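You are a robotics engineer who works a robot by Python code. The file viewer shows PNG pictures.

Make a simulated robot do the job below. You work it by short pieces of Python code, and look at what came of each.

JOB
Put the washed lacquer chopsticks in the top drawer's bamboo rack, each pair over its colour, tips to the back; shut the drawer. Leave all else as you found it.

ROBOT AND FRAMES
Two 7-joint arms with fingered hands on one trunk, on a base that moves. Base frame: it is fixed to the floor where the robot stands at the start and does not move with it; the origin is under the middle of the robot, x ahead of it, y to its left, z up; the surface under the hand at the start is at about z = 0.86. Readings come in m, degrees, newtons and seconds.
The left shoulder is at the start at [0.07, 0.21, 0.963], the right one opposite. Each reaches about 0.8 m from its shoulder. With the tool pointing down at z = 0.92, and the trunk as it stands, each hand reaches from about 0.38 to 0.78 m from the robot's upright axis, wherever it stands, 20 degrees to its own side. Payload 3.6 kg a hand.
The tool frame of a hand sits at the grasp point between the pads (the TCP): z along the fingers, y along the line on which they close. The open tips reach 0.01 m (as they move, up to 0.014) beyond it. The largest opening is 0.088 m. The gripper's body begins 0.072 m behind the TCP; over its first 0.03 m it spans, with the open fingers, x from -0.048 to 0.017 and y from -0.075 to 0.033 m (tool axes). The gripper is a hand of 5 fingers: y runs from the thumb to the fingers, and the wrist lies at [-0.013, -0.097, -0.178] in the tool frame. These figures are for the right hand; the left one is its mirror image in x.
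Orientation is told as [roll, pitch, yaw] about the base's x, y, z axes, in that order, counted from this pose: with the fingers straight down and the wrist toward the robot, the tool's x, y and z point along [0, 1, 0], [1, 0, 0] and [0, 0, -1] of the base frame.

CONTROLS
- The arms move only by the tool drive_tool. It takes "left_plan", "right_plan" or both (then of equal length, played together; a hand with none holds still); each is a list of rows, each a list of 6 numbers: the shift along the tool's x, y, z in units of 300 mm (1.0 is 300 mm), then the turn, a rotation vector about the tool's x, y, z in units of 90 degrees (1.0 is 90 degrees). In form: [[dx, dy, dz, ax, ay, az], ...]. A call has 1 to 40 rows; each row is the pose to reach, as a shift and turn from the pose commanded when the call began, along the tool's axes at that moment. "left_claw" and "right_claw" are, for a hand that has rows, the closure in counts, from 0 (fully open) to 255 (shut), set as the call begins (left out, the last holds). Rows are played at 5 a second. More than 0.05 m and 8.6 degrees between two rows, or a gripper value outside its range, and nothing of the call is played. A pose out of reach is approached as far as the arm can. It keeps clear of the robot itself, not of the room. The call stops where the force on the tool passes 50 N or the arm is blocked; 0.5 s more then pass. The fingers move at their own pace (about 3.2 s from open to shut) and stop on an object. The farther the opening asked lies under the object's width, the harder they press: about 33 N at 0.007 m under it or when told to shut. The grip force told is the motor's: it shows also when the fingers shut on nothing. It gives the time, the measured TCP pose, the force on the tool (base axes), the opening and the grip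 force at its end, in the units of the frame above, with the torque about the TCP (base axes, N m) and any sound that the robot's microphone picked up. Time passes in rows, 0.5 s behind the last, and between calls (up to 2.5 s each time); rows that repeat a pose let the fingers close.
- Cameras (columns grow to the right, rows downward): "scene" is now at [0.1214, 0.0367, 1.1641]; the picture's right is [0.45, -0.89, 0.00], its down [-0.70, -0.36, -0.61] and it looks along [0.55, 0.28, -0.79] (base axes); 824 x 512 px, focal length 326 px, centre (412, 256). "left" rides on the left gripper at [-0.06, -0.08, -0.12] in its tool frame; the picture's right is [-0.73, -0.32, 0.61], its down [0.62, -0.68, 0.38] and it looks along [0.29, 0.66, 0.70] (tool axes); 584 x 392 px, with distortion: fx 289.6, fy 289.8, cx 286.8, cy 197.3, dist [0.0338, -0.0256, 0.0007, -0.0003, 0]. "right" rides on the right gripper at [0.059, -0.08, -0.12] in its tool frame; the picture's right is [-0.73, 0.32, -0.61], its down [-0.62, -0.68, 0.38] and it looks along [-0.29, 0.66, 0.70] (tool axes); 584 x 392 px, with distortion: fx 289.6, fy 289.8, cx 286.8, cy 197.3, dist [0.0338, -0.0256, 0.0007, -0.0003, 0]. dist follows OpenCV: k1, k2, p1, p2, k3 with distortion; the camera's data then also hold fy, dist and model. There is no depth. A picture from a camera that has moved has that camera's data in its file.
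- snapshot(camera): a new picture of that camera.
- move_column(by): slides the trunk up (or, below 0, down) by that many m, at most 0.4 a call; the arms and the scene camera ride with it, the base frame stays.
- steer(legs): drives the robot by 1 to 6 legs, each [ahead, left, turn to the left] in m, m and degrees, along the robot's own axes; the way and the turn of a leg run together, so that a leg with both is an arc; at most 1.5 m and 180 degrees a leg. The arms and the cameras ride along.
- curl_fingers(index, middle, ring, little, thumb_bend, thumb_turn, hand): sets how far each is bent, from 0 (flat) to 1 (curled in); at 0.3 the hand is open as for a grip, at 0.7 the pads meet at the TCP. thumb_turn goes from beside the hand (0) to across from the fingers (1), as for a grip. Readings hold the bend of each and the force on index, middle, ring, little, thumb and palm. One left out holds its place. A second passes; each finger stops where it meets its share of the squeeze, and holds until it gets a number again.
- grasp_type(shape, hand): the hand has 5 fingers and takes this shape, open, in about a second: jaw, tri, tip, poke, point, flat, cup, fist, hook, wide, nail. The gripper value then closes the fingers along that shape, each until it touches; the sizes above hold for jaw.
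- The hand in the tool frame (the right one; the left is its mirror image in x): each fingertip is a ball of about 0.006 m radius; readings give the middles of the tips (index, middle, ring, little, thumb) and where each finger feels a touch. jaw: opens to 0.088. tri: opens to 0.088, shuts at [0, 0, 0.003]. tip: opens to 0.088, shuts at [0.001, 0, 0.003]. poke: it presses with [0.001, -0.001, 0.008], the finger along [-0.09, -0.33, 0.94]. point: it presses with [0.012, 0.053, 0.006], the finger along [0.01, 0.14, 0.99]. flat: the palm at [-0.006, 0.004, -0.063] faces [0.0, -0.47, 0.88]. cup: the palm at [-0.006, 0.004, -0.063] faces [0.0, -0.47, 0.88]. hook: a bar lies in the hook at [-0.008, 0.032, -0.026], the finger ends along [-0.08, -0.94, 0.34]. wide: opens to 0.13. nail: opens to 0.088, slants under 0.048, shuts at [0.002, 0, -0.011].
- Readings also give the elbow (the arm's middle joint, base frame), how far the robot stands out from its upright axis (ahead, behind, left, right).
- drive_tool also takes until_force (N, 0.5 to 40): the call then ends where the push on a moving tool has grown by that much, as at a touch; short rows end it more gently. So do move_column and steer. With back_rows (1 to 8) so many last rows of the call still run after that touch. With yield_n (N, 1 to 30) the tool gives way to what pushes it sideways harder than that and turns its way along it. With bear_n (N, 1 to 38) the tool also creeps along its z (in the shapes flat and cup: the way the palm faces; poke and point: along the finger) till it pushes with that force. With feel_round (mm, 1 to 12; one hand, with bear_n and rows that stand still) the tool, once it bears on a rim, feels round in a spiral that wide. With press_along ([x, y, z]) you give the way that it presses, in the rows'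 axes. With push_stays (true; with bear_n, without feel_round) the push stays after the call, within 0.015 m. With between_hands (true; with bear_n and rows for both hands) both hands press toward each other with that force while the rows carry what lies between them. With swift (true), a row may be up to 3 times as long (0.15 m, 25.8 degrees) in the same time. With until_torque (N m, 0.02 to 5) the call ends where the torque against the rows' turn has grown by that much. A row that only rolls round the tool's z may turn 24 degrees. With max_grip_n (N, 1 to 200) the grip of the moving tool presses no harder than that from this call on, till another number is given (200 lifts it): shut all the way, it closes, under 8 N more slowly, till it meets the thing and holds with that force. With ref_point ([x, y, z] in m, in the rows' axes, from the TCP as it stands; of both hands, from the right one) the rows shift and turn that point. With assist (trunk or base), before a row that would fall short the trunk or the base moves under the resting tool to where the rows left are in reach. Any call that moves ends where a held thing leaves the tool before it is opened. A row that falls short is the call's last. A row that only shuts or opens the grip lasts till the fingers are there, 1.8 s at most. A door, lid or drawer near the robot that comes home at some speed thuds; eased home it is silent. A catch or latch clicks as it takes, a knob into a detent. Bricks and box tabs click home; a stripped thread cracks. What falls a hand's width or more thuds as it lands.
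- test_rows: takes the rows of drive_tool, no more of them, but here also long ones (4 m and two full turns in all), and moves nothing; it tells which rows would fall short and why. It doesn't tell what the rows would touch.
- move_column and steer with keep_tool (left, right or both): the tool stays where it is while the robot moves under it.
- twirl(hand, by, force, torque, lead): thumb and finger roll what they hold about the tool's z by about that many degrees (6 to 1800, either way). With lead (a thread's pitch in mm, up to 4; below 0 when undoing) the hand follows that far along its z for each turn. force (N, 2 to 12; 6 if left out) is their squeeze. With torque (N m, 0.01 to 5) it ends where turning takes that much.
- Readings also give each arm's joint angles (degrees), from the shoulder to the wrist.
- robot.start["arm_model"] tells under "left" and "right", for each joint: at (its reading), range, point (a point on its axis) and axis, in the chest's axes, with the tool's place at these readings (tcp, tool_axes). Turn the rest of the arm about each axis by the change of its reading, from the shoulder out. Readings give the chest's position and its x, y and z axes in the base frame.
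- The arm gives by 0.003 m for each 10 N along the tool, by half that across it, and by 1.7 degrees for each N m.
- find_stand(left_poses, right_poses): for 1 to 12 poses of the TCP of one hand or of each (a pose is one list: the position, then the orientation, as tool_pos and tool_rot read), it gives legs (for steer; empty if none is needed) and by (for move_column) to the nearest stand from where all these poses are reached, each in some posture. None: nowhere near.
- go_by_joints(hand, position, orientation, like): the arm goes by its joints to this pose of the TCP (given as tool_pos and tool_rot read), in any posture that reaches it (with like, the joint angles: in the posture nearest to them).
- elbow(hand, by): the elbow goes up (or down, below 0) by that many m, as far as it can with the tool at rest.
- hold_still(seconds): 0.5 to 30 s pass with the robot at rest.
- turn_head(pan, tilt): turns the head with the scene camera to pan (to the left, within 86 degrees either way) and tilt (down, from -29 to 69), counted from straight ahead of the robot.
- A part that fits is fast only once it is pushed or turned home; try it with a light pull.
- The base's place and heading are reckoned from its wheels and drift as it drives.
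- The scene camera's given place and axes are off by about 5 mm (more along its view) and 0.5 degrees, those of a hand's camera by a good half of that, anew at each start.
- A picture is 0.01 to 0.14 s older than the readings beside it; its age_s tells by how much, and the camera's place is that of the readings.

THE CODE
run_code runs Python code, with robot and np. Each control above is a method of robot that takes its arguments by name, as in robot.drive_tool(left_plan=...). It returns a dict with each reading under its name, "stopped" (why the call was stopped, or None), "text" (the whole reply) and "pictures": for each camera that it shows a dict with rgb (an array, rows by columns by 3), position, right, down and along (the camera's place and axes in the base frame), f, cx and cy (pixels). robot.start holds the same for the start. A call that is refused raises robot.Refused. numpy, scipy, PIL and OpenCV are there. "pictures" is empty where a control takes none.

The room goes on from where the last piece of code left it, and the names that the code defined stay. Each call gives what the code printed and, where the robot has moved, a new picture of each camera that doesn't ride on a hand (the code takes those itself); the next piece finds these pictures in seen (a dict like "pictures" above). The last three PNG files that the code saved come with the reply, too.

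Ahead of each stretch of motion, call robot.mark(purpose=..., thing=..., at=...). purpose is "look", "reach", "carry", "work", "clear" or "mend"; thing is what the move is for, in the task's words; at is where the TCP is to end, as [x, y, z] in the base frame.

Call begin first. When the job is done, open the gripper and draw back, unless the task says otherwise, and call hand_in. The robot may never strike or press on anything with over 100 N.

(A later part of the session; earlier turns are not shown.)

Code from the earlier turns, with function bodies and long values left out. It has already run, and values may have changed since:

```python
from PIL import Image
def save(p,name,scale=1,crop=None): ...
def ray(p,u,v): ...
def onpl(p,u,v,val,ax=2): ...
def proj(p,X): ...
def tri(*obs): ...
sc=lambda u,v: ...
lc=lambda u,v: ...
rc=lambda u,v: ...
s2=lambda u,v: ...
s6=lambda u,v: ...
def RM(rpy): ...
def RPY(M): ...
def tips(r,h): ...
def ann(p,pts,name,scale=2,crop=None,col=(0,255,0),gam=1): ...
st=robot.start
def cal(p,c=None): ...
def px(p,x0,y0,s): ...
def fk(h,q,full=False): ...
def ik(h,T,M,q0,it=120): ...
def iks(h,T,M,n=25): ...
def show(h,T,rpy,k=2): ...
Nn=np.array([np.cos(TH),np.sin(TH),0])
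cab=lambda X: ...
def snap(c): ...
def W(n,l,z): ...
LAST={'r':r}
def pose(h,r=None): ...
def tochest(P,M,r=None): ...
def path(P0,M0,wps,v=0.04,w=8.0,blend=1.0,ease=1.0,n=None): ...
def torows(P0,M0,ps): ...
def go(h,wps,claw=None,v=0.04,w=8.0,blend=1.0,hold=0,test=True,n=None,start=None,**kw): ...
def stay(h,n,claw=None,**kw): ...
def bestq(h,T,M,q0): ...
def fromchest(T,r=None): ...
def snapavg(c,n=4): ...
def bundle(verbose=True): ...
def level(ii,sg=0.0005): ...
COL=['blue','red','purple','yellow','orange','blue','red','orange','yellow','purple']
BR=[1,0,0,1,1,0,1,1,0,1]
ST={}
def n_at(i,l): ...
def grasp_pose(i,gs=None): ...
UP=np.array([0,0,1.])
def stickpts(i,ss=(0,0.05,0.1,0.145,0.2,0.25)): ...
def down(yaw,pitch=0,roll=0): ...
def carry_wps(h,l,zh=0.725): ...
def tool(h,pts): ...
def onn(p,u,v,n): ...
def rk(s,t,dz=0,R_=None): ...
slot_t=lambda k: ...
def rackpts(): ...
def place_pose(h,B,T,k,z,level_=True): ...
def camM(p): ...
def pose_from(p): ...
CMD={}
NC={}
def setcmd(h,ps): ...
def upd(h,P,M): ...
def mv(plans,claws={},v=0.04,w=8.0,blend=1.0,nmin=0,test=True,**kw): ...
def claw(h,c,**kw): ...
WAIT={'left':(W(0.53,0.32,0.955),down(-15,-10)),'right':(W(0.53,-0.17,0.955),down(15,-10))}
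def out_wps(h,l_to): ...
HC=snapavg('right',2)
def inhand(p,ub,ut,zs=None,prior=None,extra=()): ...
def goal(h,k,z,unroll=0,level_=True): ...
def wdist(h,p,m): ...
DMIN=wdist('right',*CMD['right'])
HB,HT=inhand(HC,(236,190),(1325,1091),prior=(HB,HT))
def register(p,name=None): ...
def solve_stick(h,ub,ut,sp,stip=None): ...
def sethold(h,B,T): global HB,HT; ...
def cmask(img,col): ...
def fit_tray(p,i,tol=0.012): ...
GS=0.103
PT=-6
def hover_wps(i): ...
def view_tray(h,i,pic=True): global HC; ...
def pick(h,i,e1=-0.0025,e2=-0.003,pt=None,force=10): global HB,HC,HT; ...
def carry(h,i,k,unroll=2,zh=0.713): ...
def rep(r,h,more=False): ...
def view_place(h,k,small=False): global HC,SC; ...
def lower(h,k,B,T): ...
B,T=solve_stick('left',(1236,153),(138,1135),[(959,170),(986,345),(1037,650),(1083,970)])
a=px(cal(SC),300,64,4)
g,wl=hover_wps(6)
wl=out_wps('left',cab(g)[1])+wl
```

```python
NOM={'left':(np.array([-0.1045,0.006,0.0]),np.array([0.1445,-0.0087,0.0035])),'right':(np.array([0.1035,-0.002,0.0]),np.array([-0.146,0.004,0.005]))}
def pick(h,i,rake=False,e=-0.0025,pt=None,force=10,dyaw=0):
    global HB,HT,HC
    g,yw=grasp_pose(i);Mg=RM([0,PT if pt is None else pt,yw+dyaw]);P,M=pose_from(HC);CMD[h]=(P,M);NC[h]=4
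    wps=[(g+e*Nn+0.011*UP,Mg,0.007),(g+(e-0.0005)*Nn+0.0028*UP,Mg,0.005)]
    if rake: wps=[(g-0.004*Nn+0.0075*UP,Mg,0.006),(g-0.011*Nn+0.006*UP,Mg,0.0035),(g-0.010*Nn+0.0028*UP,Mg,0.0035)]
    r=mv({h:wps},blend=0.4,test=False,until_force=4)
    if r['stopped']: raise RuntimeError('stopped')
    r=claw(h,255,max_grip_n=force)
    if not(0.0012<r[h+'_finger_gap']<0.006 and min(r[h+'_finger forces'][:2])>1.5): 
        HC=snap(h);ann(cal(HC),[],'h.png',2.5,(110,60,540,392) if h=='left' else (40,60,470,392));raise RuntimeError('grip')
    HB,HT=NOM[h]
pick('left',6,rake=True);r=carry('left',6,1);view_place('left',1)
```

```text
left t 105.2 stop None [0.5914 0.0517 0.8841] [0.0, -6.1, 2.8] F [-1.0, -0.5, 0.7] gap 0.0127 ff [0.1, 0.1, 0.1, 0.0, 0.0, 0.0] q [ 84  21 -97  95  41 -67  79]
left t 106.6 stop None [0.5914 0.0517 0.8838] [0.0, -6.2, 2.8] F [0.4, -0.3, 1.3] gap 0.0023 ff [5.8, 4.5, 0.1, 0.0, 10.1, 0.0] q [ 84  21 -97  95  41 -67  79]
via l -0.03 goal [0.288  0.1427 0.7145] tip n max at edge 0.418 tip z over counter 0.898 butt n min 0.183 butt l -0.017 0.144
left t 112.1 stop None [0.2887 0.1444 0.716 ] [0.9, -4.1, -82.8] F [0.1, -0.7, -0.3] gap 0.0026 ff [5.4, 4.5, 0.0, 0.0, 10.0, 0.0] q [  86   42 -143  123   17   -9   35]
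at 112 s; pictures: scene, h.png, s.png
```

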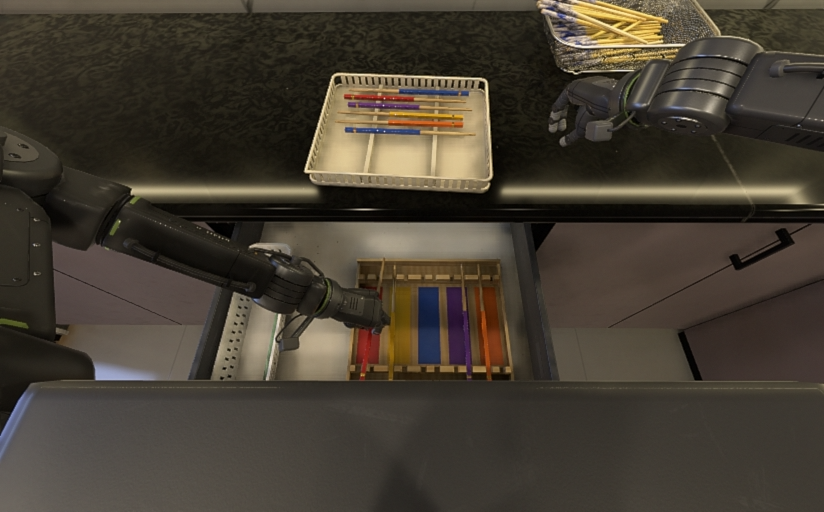

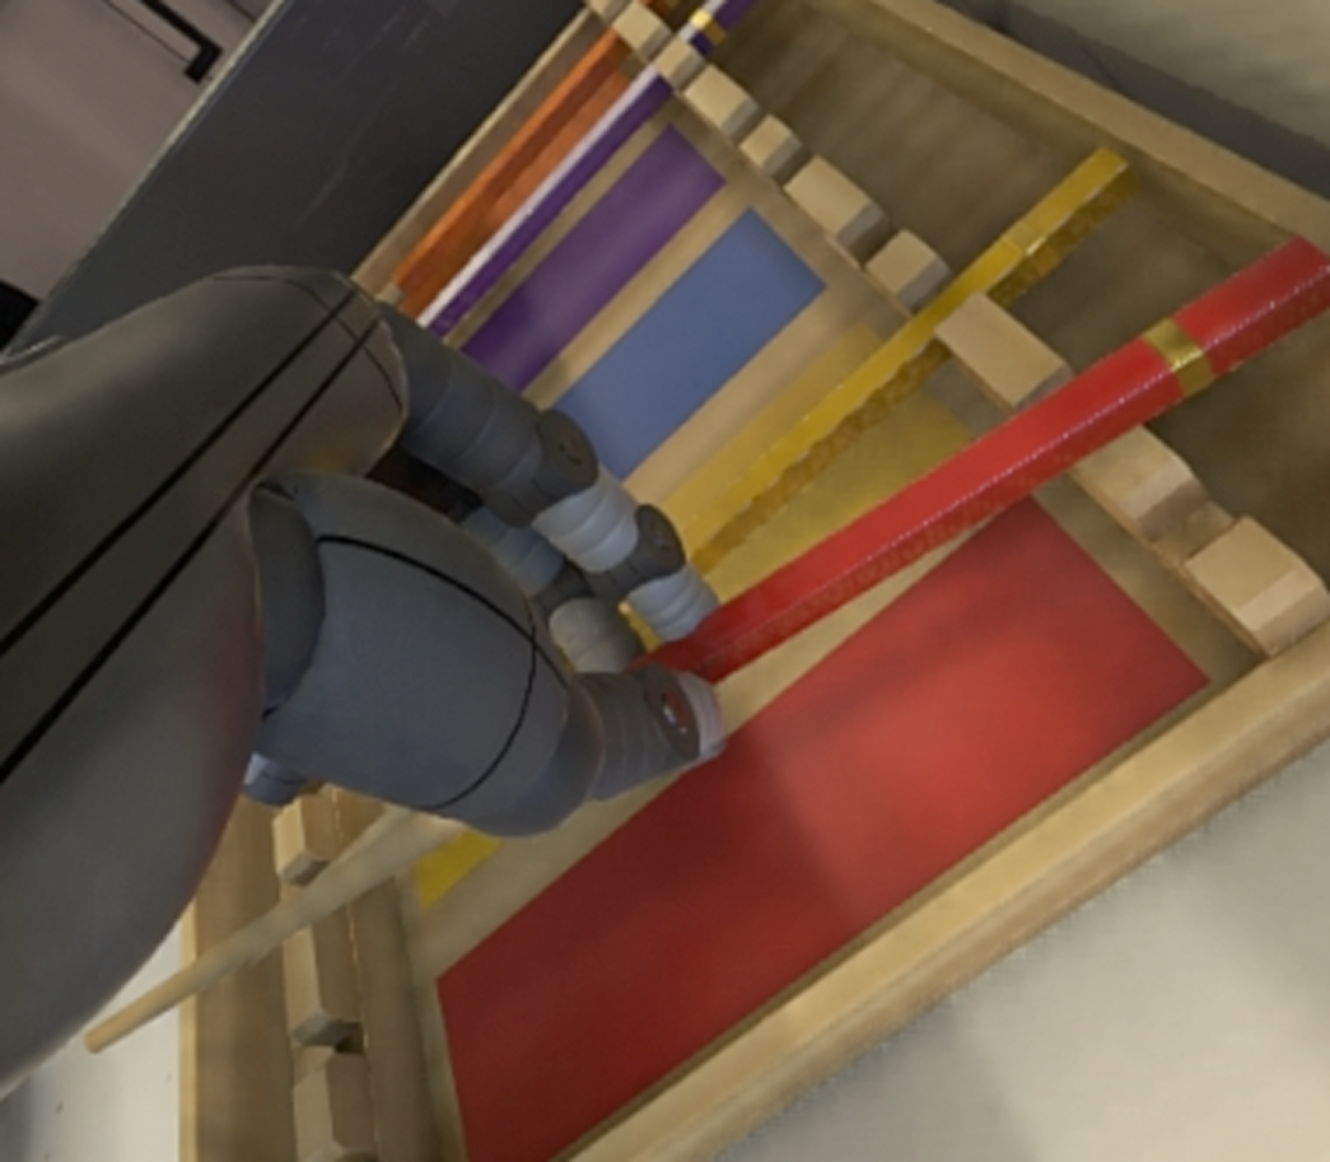

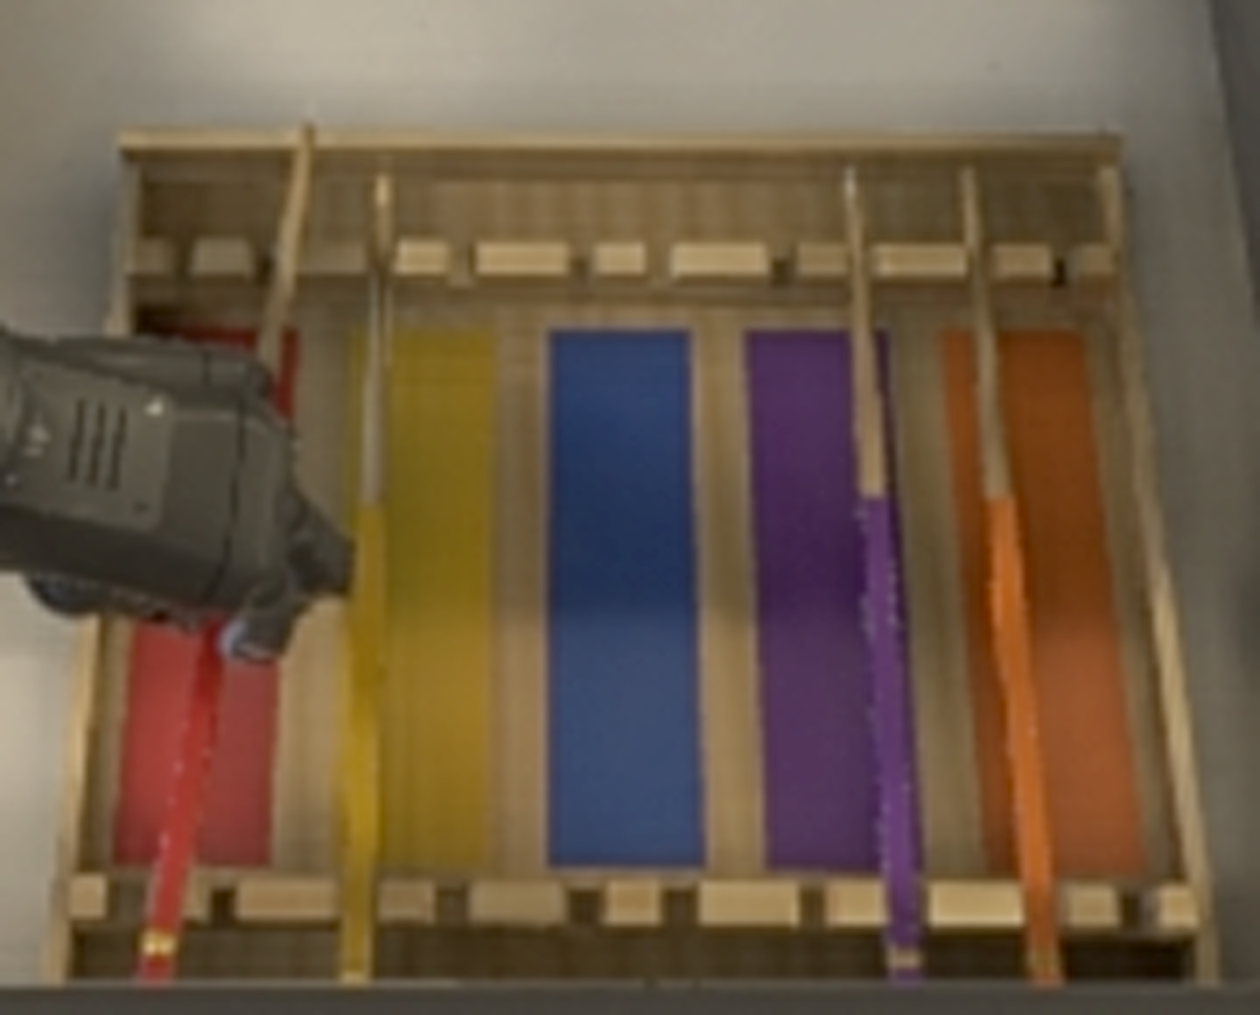

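```python
B,T=solve_stick('left',(1323,265),(92,1044),[(305,140),(270,345),(208,660),(156,965)])
r=lower('left',1,B,T)
```

```text
reg left 175 rms px 0.65 [-0.0001  0.0006  0.0012] [ 0.1084 -0.2305 -0.175 ]
reg scene 324 rms px 0.4 [-0.0002 -0.0062  0.002 ] [-0.5268 -0.0347 -0.0444]
stick [0.1856 0.1595 0.7066] [0.4308 0.1258 0.7215] inhand [-0.1029 -0.0098  0.0052] [ 0.1442  0.0083 -0.0044] res [-1.5 -1.5  1.4 -0.   1.6 -0.4] tool-cmd [-0.0006  0.0002 -0.0005]
left t 114.3 stop None [0.2885 0.1423 0.6919] [-2.4, -3.7, -75.2] F [-0.4, 0.1, -0.1] gap 0.0018 ff [6.2, 3.7, 0.0, 0.0, 10.0, 0.0] q [  78   43 -138  120   18  -11   38]
at 114 s; pictures: scene, h.png
```

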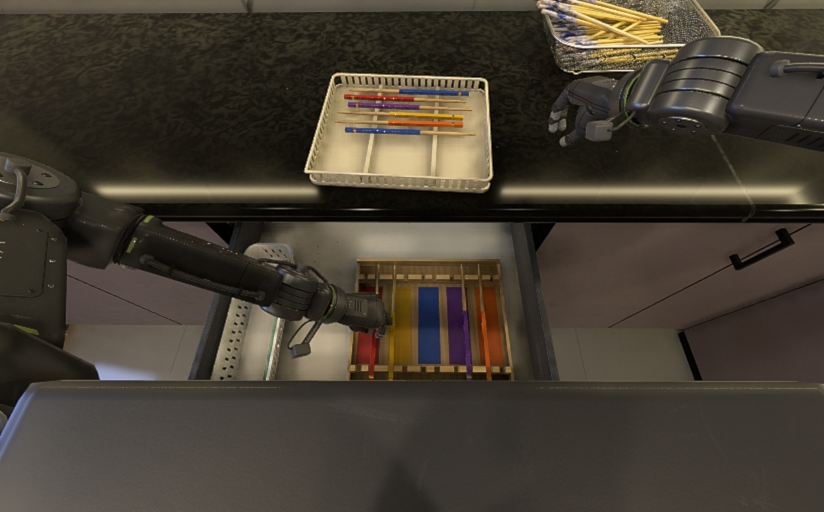

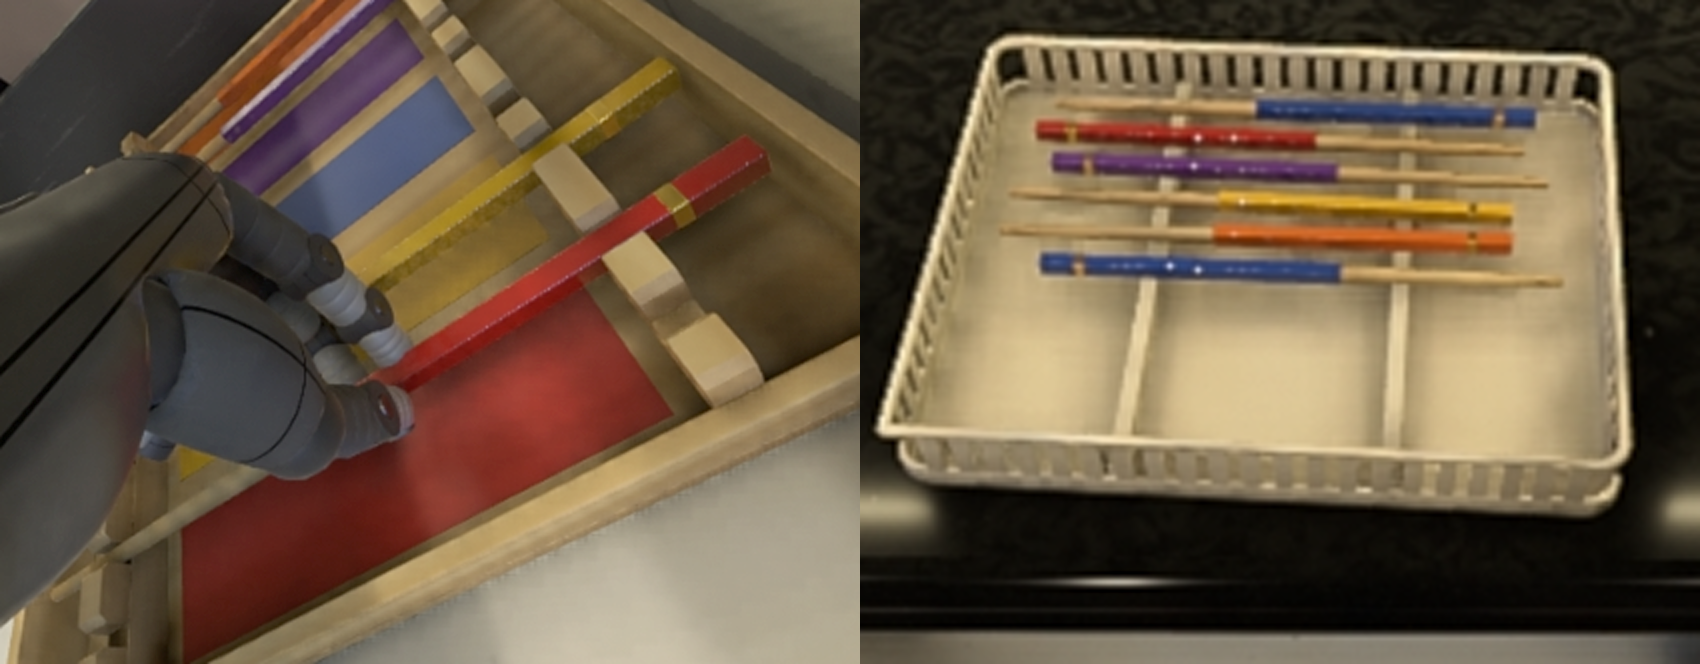

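```python
NOM['left']=(np.array([-0.104,0.002,0.001]),np.array([0.145,-0.003,0.002]))
def out_wps(h,l_to,tail):
    P,M=CMD[h];c=cab(P);sg=-1 if h=='left' else 1
    for m_ in np.arange(0,0.2,0.01):
        w=[(P+0.035*UP,M,0.016),(W(0.36,0.85*c[1]+0.15*l_to+sg*m_,0.865),down(sg*68,0)),(W(0.465,0.5*c[1]+0.5*l_to+sg*m_,0.94),down(sg*40,-3))]+tail
        if min(wdist(h,p,m) for p,m in path(P,M,w,n=50))>DMIN+0.02: return w
    raise RuntimeError('no path')
def nxt(h,i_old,i):
    h2='left' if BR[i] else 'right';g,wh=hover_wps(i)
    robot.mark(purpose='clear',thing=COL[i_old]+' lacquer chopstick',at=(CMD[h][0]+0.035*UP).tolist())
    claw(h,214)
    robot.mark(purpose='reach',thing=COL[i]+' lacquer chopstick',at=g.tolist())
    if h2==h: pl={h:out_wps(h,cab(g)[1],wh)}
    else:
        P,M=CMD[h2];pl={h:out_wps(h,cab(WAIT[h][0])[1],[WAIT[h]]),h2:[(P+0.22*(wh[0][0]-P),M,0.011)]+wh}
        N=max(len(path(*CMD[k],pl[k])) for k in pl)
        dmin=min(np.linalg.norm(a[0]-b[0]) for a,b in zip(path(*CMD[h],pl[h],n=N),path(*CMD[h2],pl[h2],n=N)));print('hands apart',round(dmin,3));assert dmin>0.17
    mv(pl);view_tray(h2,i)
    if i: 
        keep=ST[i-1];print('gap',n_at(i-1,cab(grasp_pose(i)[0])[1])-cab(grasp_pose(i)[0])[0])
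nxt('left',6,5)
```

```text
left t 115.8 stop None [0.2886 0.1421 0.6919] [-2.4, -3.7, -75.2] F [0.3, 0.0, 0.0] gap 0.0121 ff [0.0, 0.0, 0.1, 0.0, 0.0, 0.0] q [  78   43 -138  120   18  -11   38]
hands apart 0.229
left t 120.1 stop None [0.5298 0.3223 0.958 ] [0.0, -9.9, -4.0] F [-0.1, -0.2, -0.3] gap 0.012 ff [0.0, 0.1, 0.0, 0.1, 0.1, 0.1] q [ 113   73 -120  121   57  -43   50]
right t 120.1 stop None [0.6209 0.0908 0.8999] [0.0, -6.1, 7.7] F [-0.7, -0.2, -0.1] gap 0.0135 ff [0.0, 0.0, 0.0, 0.0, 0.0, 0.1] q [  96    8 -111   82   53  -66   92]
fit right 5 n 131 w 0.0096 ds -0.0014 dn at grip -0.0007 dyaw 0.93
cmd-cam [-0.0009  0.0002  0.0011] grip [0.6225 0.0905 0.8794] 8.301731108744809
gap 0.023243899426737213
at 120 s; pictures: scene, h.png
```

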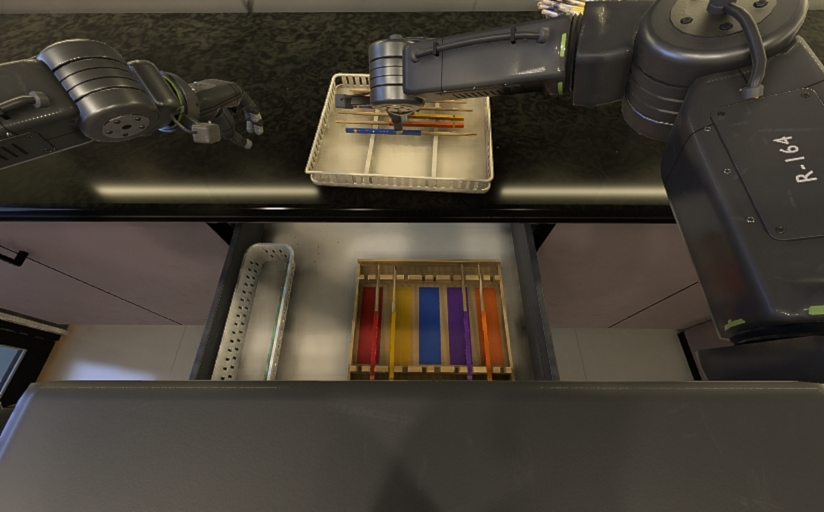

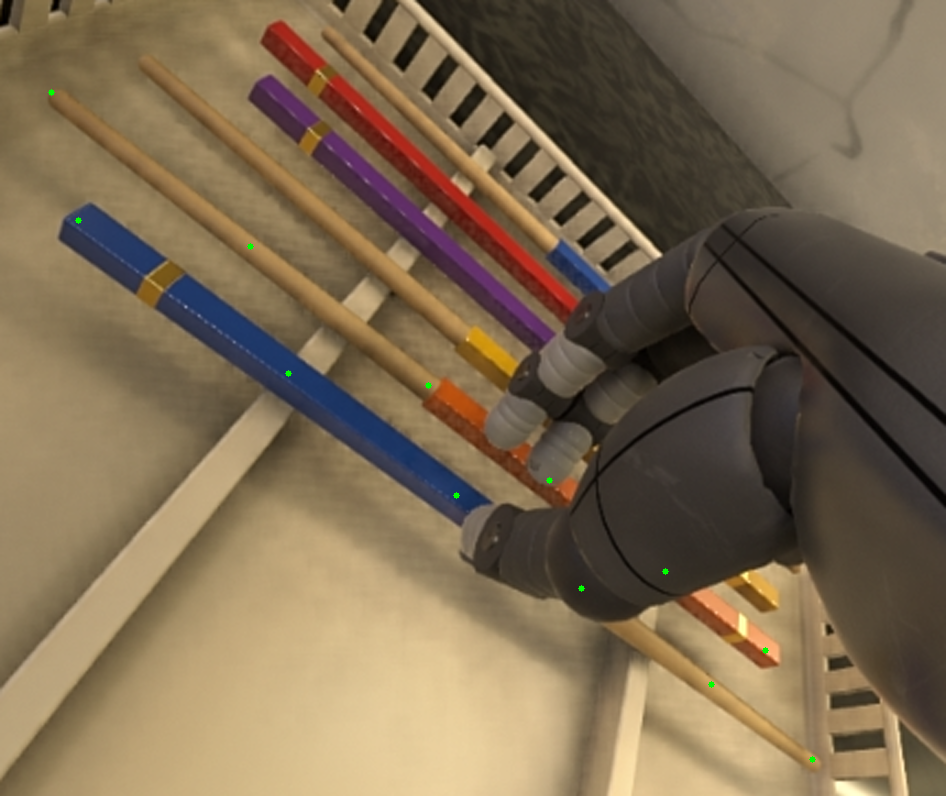

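```python
def pick(h,i,e0=-0.002,e1=-0.0055,pt=None,force=10,dyaw=0,zf=0.0025):
    global HB,HT,HC
    g,yw=grasp_pose(i);Mg=RM([0,PT if pt is None else pt,yw+dyaw]);P,M=pose_from(HC);CMD[h]=(P,M);NC[h]=4
    wps=[(g+e0*Nn+0.009*UP,Mg,0.0065),(g+e1*Nn+0.0055*UP,Mg,0.004),(g+e1*Nn+zf*UP,Mg,0.004)]
    r=mv({h:wps},blend=0.4,test=False,until_force=4)
    if r['stopped']: raise RuntimeError('stopped')
    r=claw(h,255,max_grip_n=force)
    if not(0.0012<r[h+'_finger_gap']<0.006 and min(r[h+'_finger forces'][:2])>1.5): 
        HC=snap(h);ann(cal(HC),[],'h.png',2.5,(110,60,540,392) if h=='left' else (40,60,470,392));raise RuntimeError('grip')
    HB,HT=NOM[h]
def view_place(h,k,small=False):
    global HC,SC
    HC=snapavg(h,2);SC=snapavg('scene',2)
    if small: ann(HC,[],'h.png',2,(110,60,540,392) if h=='left' else (40,60,470,392),gam=.8)
    else:
        ann(HC,[],'h.png',3.5,(110,60,510,392) if h=='left' else (40,60,460,392),gam=.8);ann(SC,[],'s.png',7,(340,240,520,385),gam=.75)
pick('right',5);r=carry('right',5,4);view_place('right',4)
```

```text
right t 121.6 stop None [0.6177 0.0917 0.8842] [-0.3, -5.7, 7.7] F [0.1, -0.2, 0.4] gap 0.0135 ff [0.0, 0.0, 0.0, 0.1, 0.0, 0.0] q [  94    8 -111   82   52  -66   93]
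right t 123.0 stop None [0.6177 0.0918 0.8842] [-0.3, -5.7, 7.7] F [0.1, 0.6, 0.2] gap 0.0033 ff [5.4, 4.3, 0.0, 0.1, 9.7, 0.1] q [  94    8 -111   82   52  -66   93]
via l 0.128 goal [0.2858 0.0462 0.715 ] tip n max at edge 0.423 tip z over counter 0.894 butt n min 0.182 butt l 0.048 0.143
right t 127.5 stop None [0.2847 0.0484 0.7167] [-1.2, -4.1, 99.1] F [-0.6, -0.1, -0.2] gap 0.0026 ff [5.2, 4.5, 0.1, 0.0, 9.6, 0.0] q [  82   28 -138  123    2  -22   62]
at 128 s; pictures: scene, h.png, s.png
```

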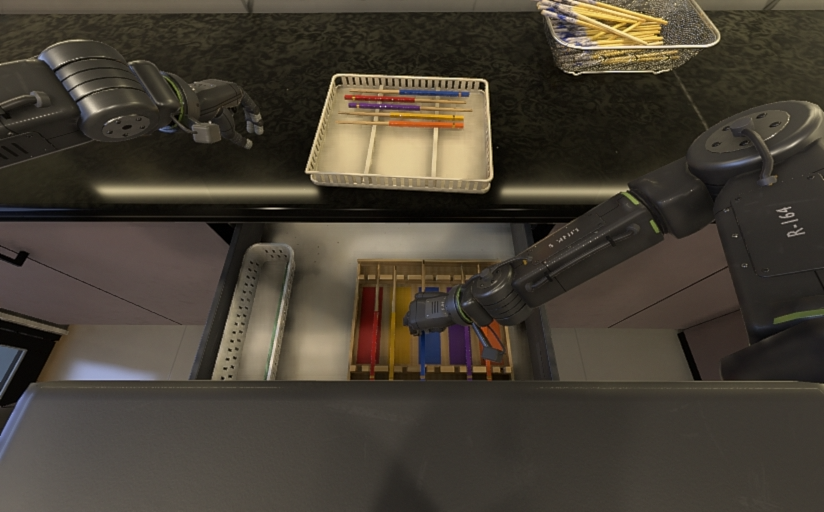

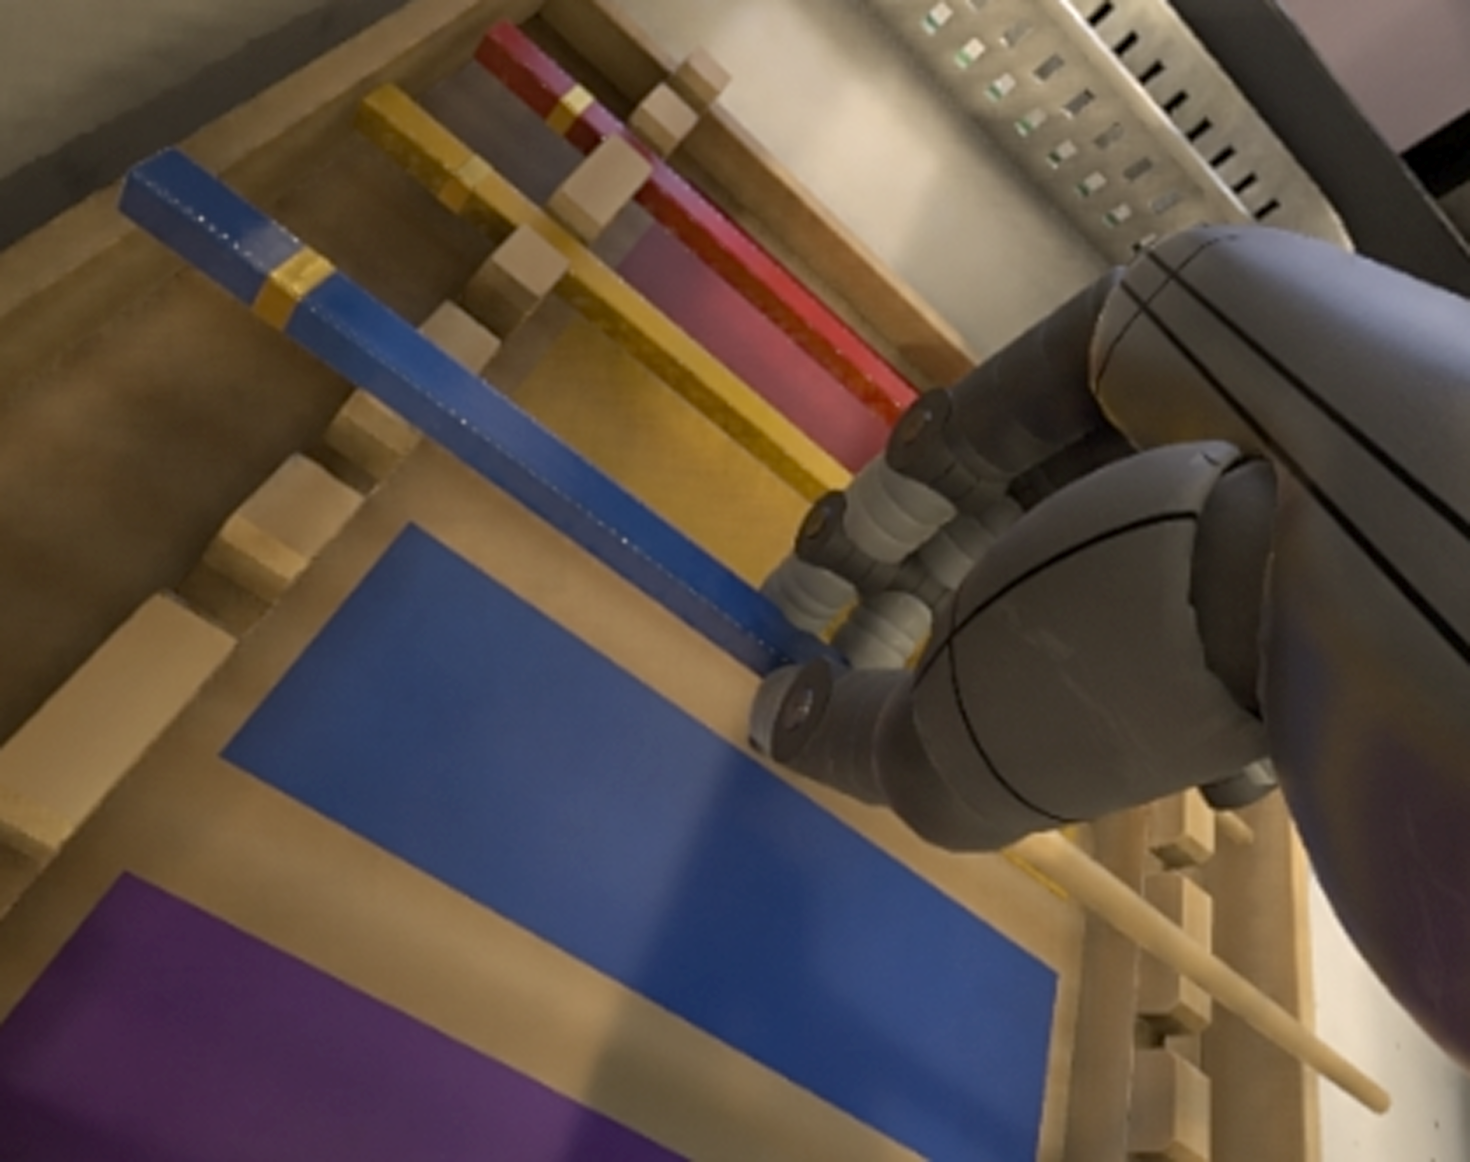

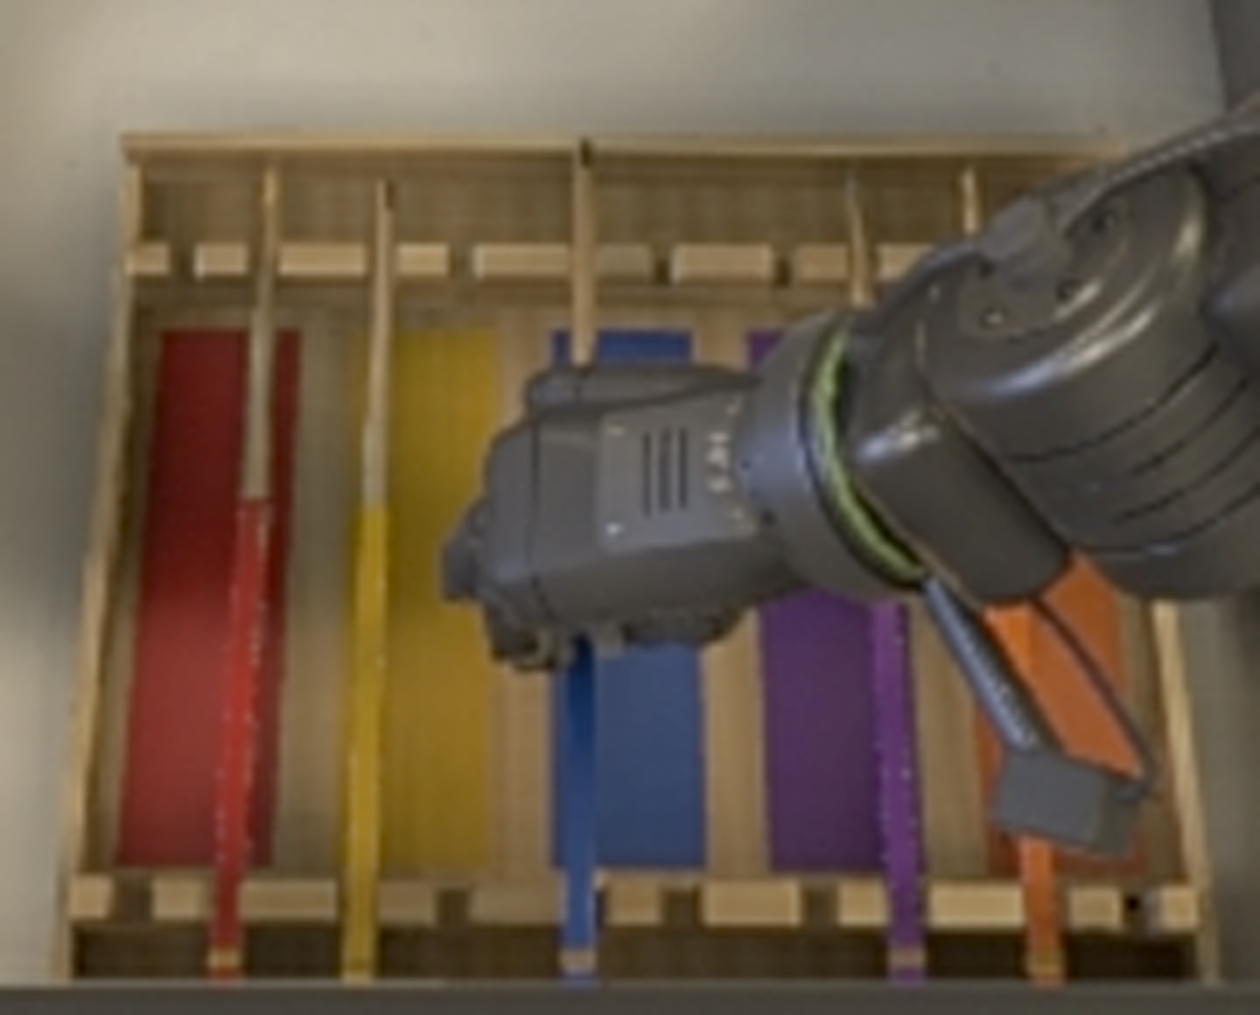

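```python
B,T=solve_stick('right',(146,177),(1386,1106),[(585,160),(583,345),(579,700),(578,960)])
r=lower('right',4,B,T)
```

```text
reg right 92 rms px 0.36 [ 0.0007 -0.0023 -0.0003] [ 0.0621 -0.5734  0.0203]
reg scene 205 rms px 0.49 [-0.0007 -0.0057  0.0029] [-0.4805 -0.0336 -0.1889]
stick [0.1801 0.0512 0.7114] [0.4298 0.0457 0.7161] inhand [ 0.1034 -0.0021  0.0034] [-0.1464  0.0007  0.0021] res [ 0.3 -0.6  0.1  0.2  0.4 -0.3] tool-cmd [-0.0022  0.0031  0.0009]
right t 130.4 stop stopped in row 6 (right hand): the force on the tool changed by as much as was asked; the commanded pose now lies on the row's line, as far along as the tool got [0.2858 0.0468 0.6906] [0.1, -4.1, 99.8] F [0.4, 0.2, 2.5] gap 0.0026 ff [5.2, 5.1, 0.1, 0.0, 9.8, 0.1] q [  78   28 -137  118    1  -19   61]
    ["stopped in row 6 (right hand): the force on the tool changed by as much as was asked; the commanded pose now lies on the row's line, as far along as the tool got"]
at 130 s; pictures: scene, h.png
```

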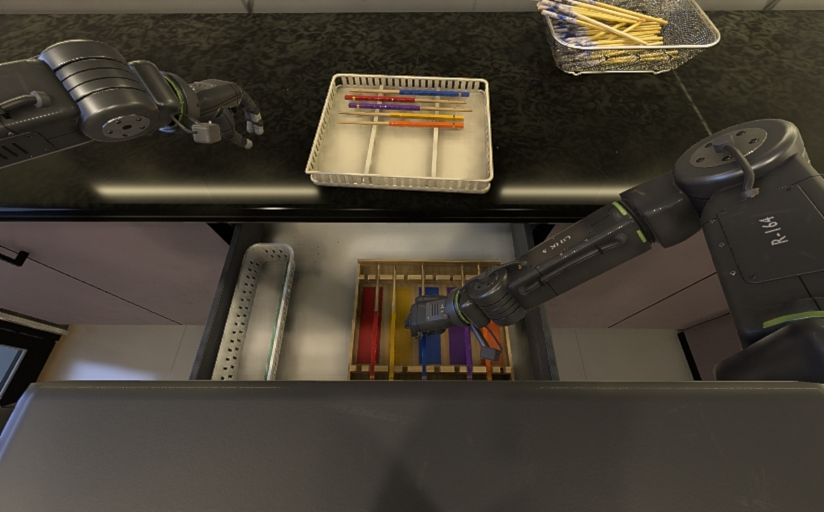

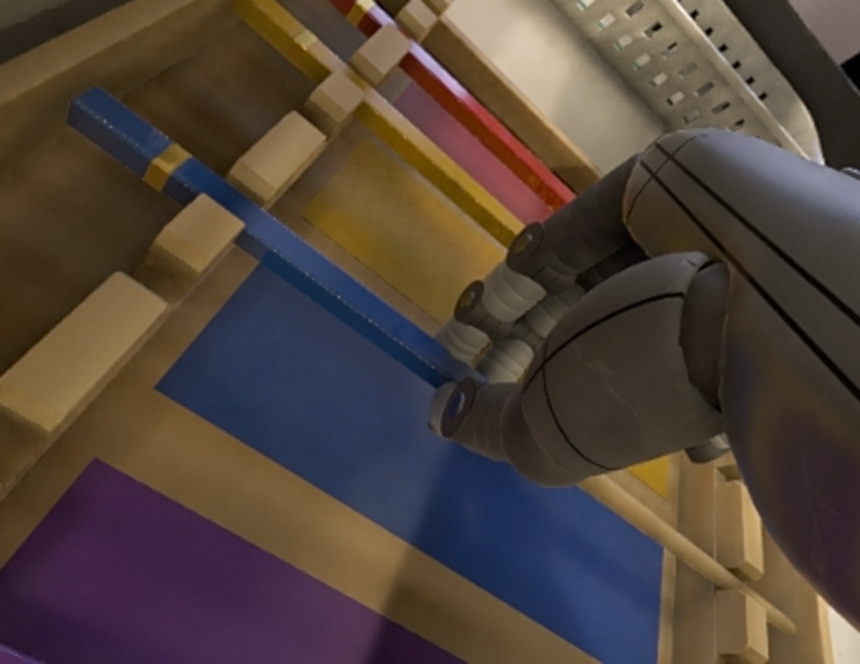

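```python
NOM['right']=(np.array([0.1035,-0.002,0.002]),np.array([-0.146,0.002,0.003]))
nxt('right',5,4)
```

```text
right t 132.0 stop None [0.2861 0.0462 0.6905] [0.1, -4.1, 99.8] F [0.9, 0.2, 0.3] gap 0.0133 ff [0.0, 0.0, 0.1, 0.0, 0.0, 0.0] q [  78   28 -137  118    1  -19   61]
hands apart 0.238
right t 136.7 stop None [ 0.5313 -0.168   0.9547] [0.0, -10.2, 26.2] F [-0.4, 0.8, 0.7] gap 0.0133 ff [0.0, 0.0, 0.1, 0.1, 0.1, 0.0] q [ 113   66 -121  123   52  -44   60]
left t 136.7 stop None [0.6431 0.0735 0.9021] [0.2, -6.1, 7.9] F [-0.2, 0.7, -0.3] gap 0.012 ff [0.1, 0.0, 0.1, 0.1, 0.1, 0.1] q [  97   16 -112   84   54  -57   82]
fit left 4 n 197 w 0.0114 ds -0.0016 dn at grip -0.0003 dyaw 0.45
cmd-cam [ 0.     -0.0004 -0.0004] grip [0.6443 0.0691 0.8794] 7.683882372036627
gap 0.023236699685028617
at 137 s; pictures: scene, h.png
```

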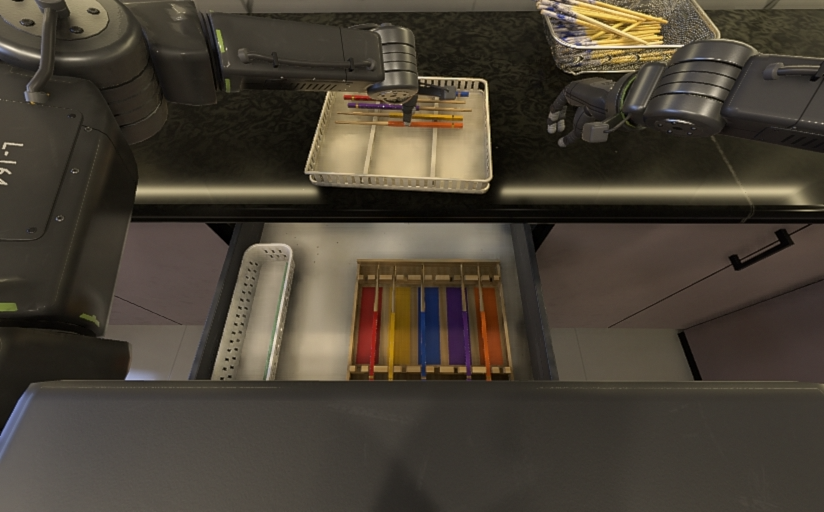

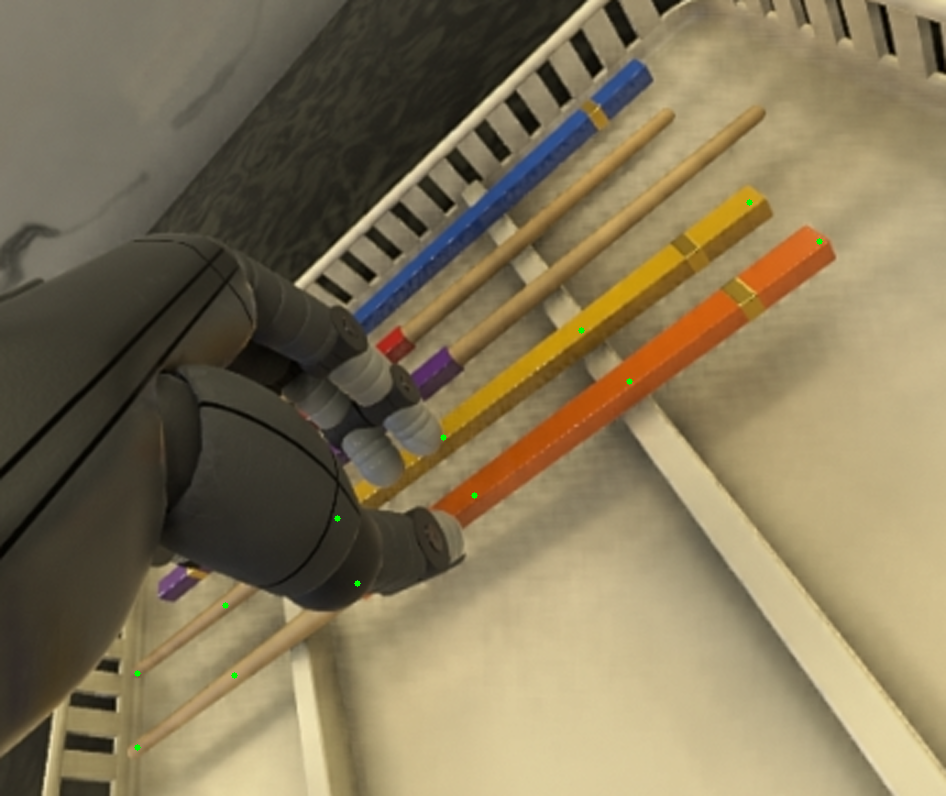

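```python
pick('left',4);r=carry('left',4,9,unroll=1);view_place('left',9)
```

```text
left t 138.1 stop None [0.6381 0.0687 0.8835] [0.2, -6.1, 7.9] F [0.7, -0.1, 0.1] gap 0.012 ff [0.0, 0.1, 0.0, 0.0, 0.0, 0.0] q [  95   16 -113   83   51  -56   84]
left t 139.1 stop None [0.6388 0.069  0.8826] [0.2, -6.1, 7.9] F [-0.2, 0.7, -0.9] gap 0.0026 ff [4.9, 4.7, 0.0, 0.0, 9.6, 0.1] q [  95   16 -113   83   51  -56   84]
via l -0.03 goal [ 0.2852 -0.0972  0.7144] tip n max at edge 0.418 tip z over counter 0.899 butt n min 0.181 butt l -0.098 -0.096
left t 143.8 stop None [ 0.2853 -0.0982  0.7161] [0.0, -5.1, -80.4] F [-0.5, -0.1, -0.5] gap 0.0026 ff [4.8, 4.6, 0.1, 0.0, 9.5, 0.0] q [  73    3 -122  103   32  -26   43]
at 144 s; pictures: scene, h.png, s.png
```

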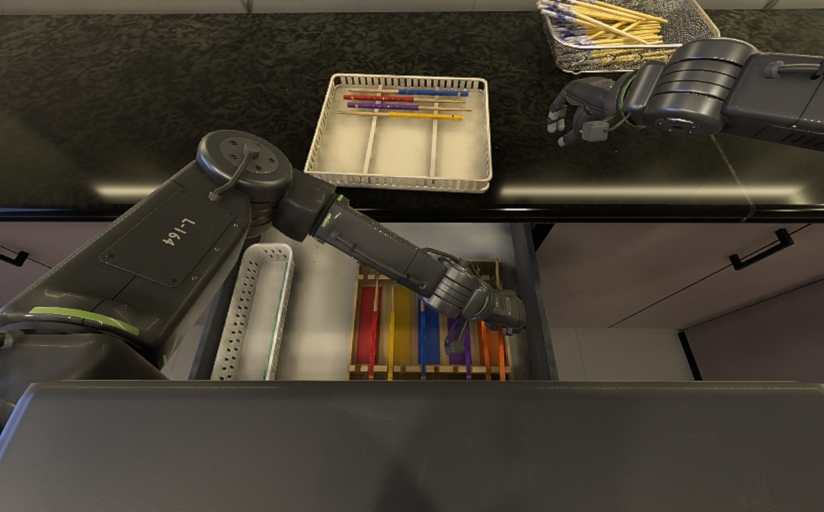

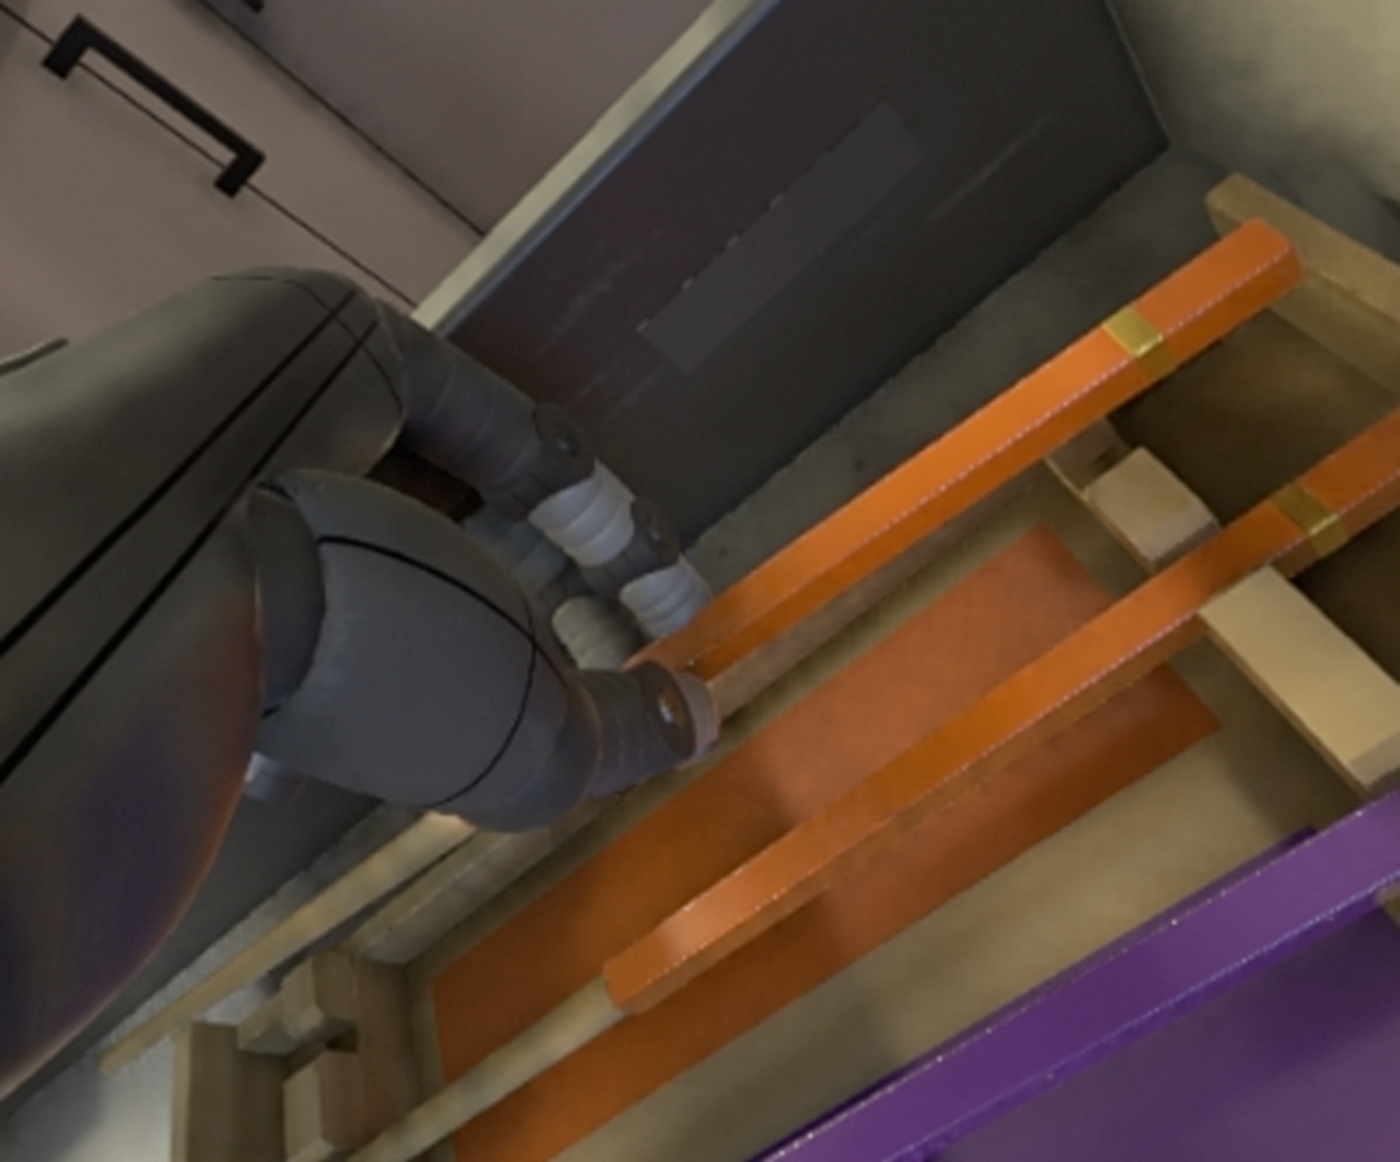

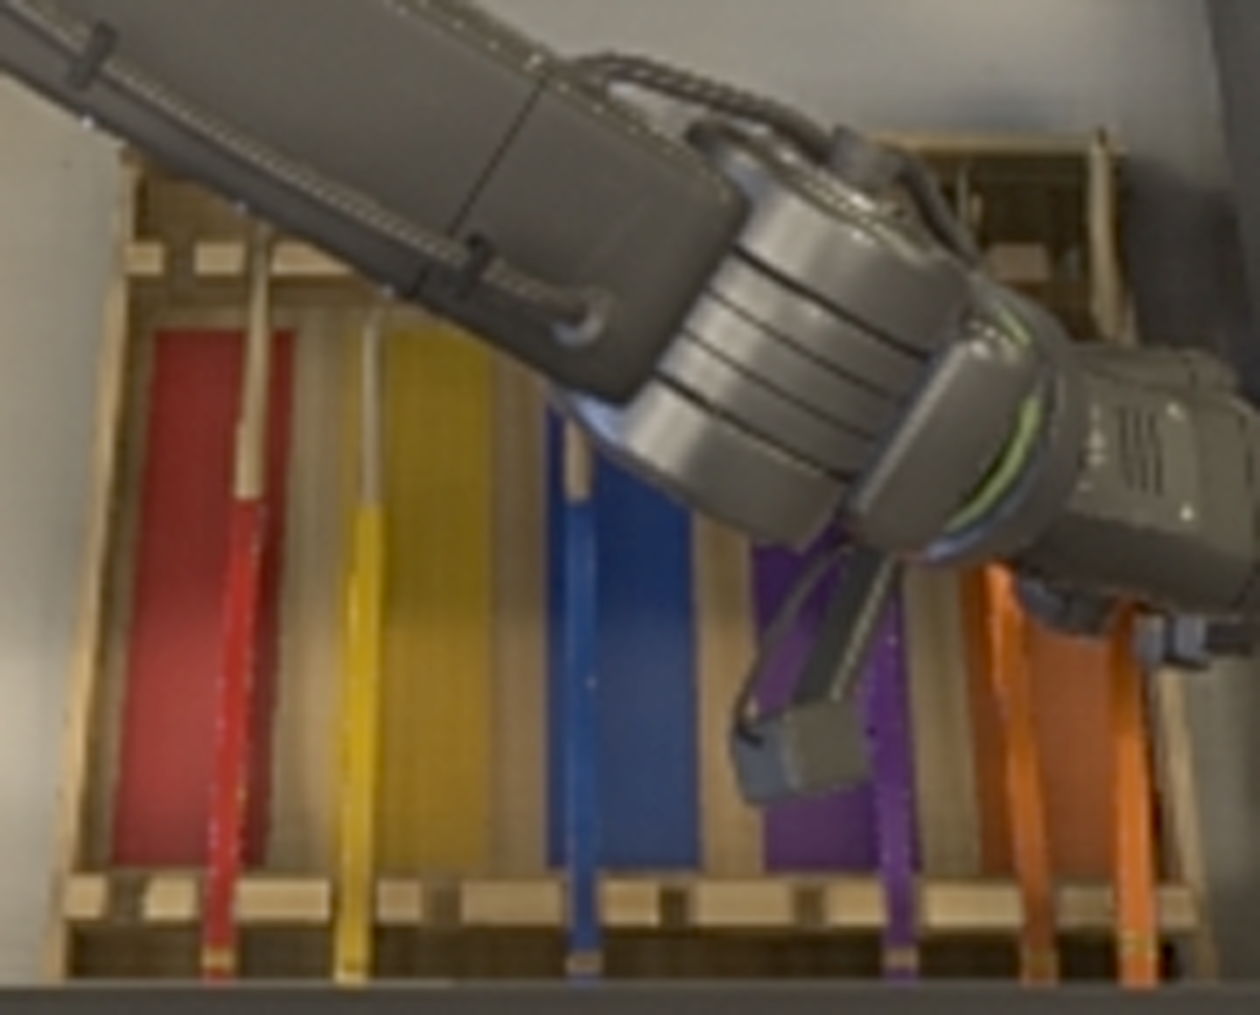

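```python
B,T=solve_stick('left',(1280,246),(107,1065),[(1101,150),(1107,320),(1126,680),(1139,960)])
r=lower('left',9,B,T)
```

```text
reg left 92 rms px 0.51 [-0.0002  0.      0.0034] [-0.6309  0.2372  0.2521]
reg scene 219 rms px 0.4 [-0.0008 -0.0034  0.0034] [-0.2735 -0.0613 -0.3658]
stick [ 0.1831 -0.0915  0.7106] [ 0.4304 -0.1092  0.7151] inhand [-0.1012 -0.0054  0.0031] [0.1465 0.0053 0.0001] res [-1.5 -0.7  1.6  2.1  0.5  0. ] tool-cmd [-0.0011 -0.0023 -0.0004]
left t 145.5 stop None [ 0.2854 -0.0957  0.6928] [-0.6, -4.9, -76.8] F [0.2, -0.5, 0.2] gap 0.0026 ff [5.1, 5.0, 0.1, 0.0, 9.3, 0.0] q [  67    4 -121  100   28  -28   44]
at 145 s; pictures: scene, h.png
```

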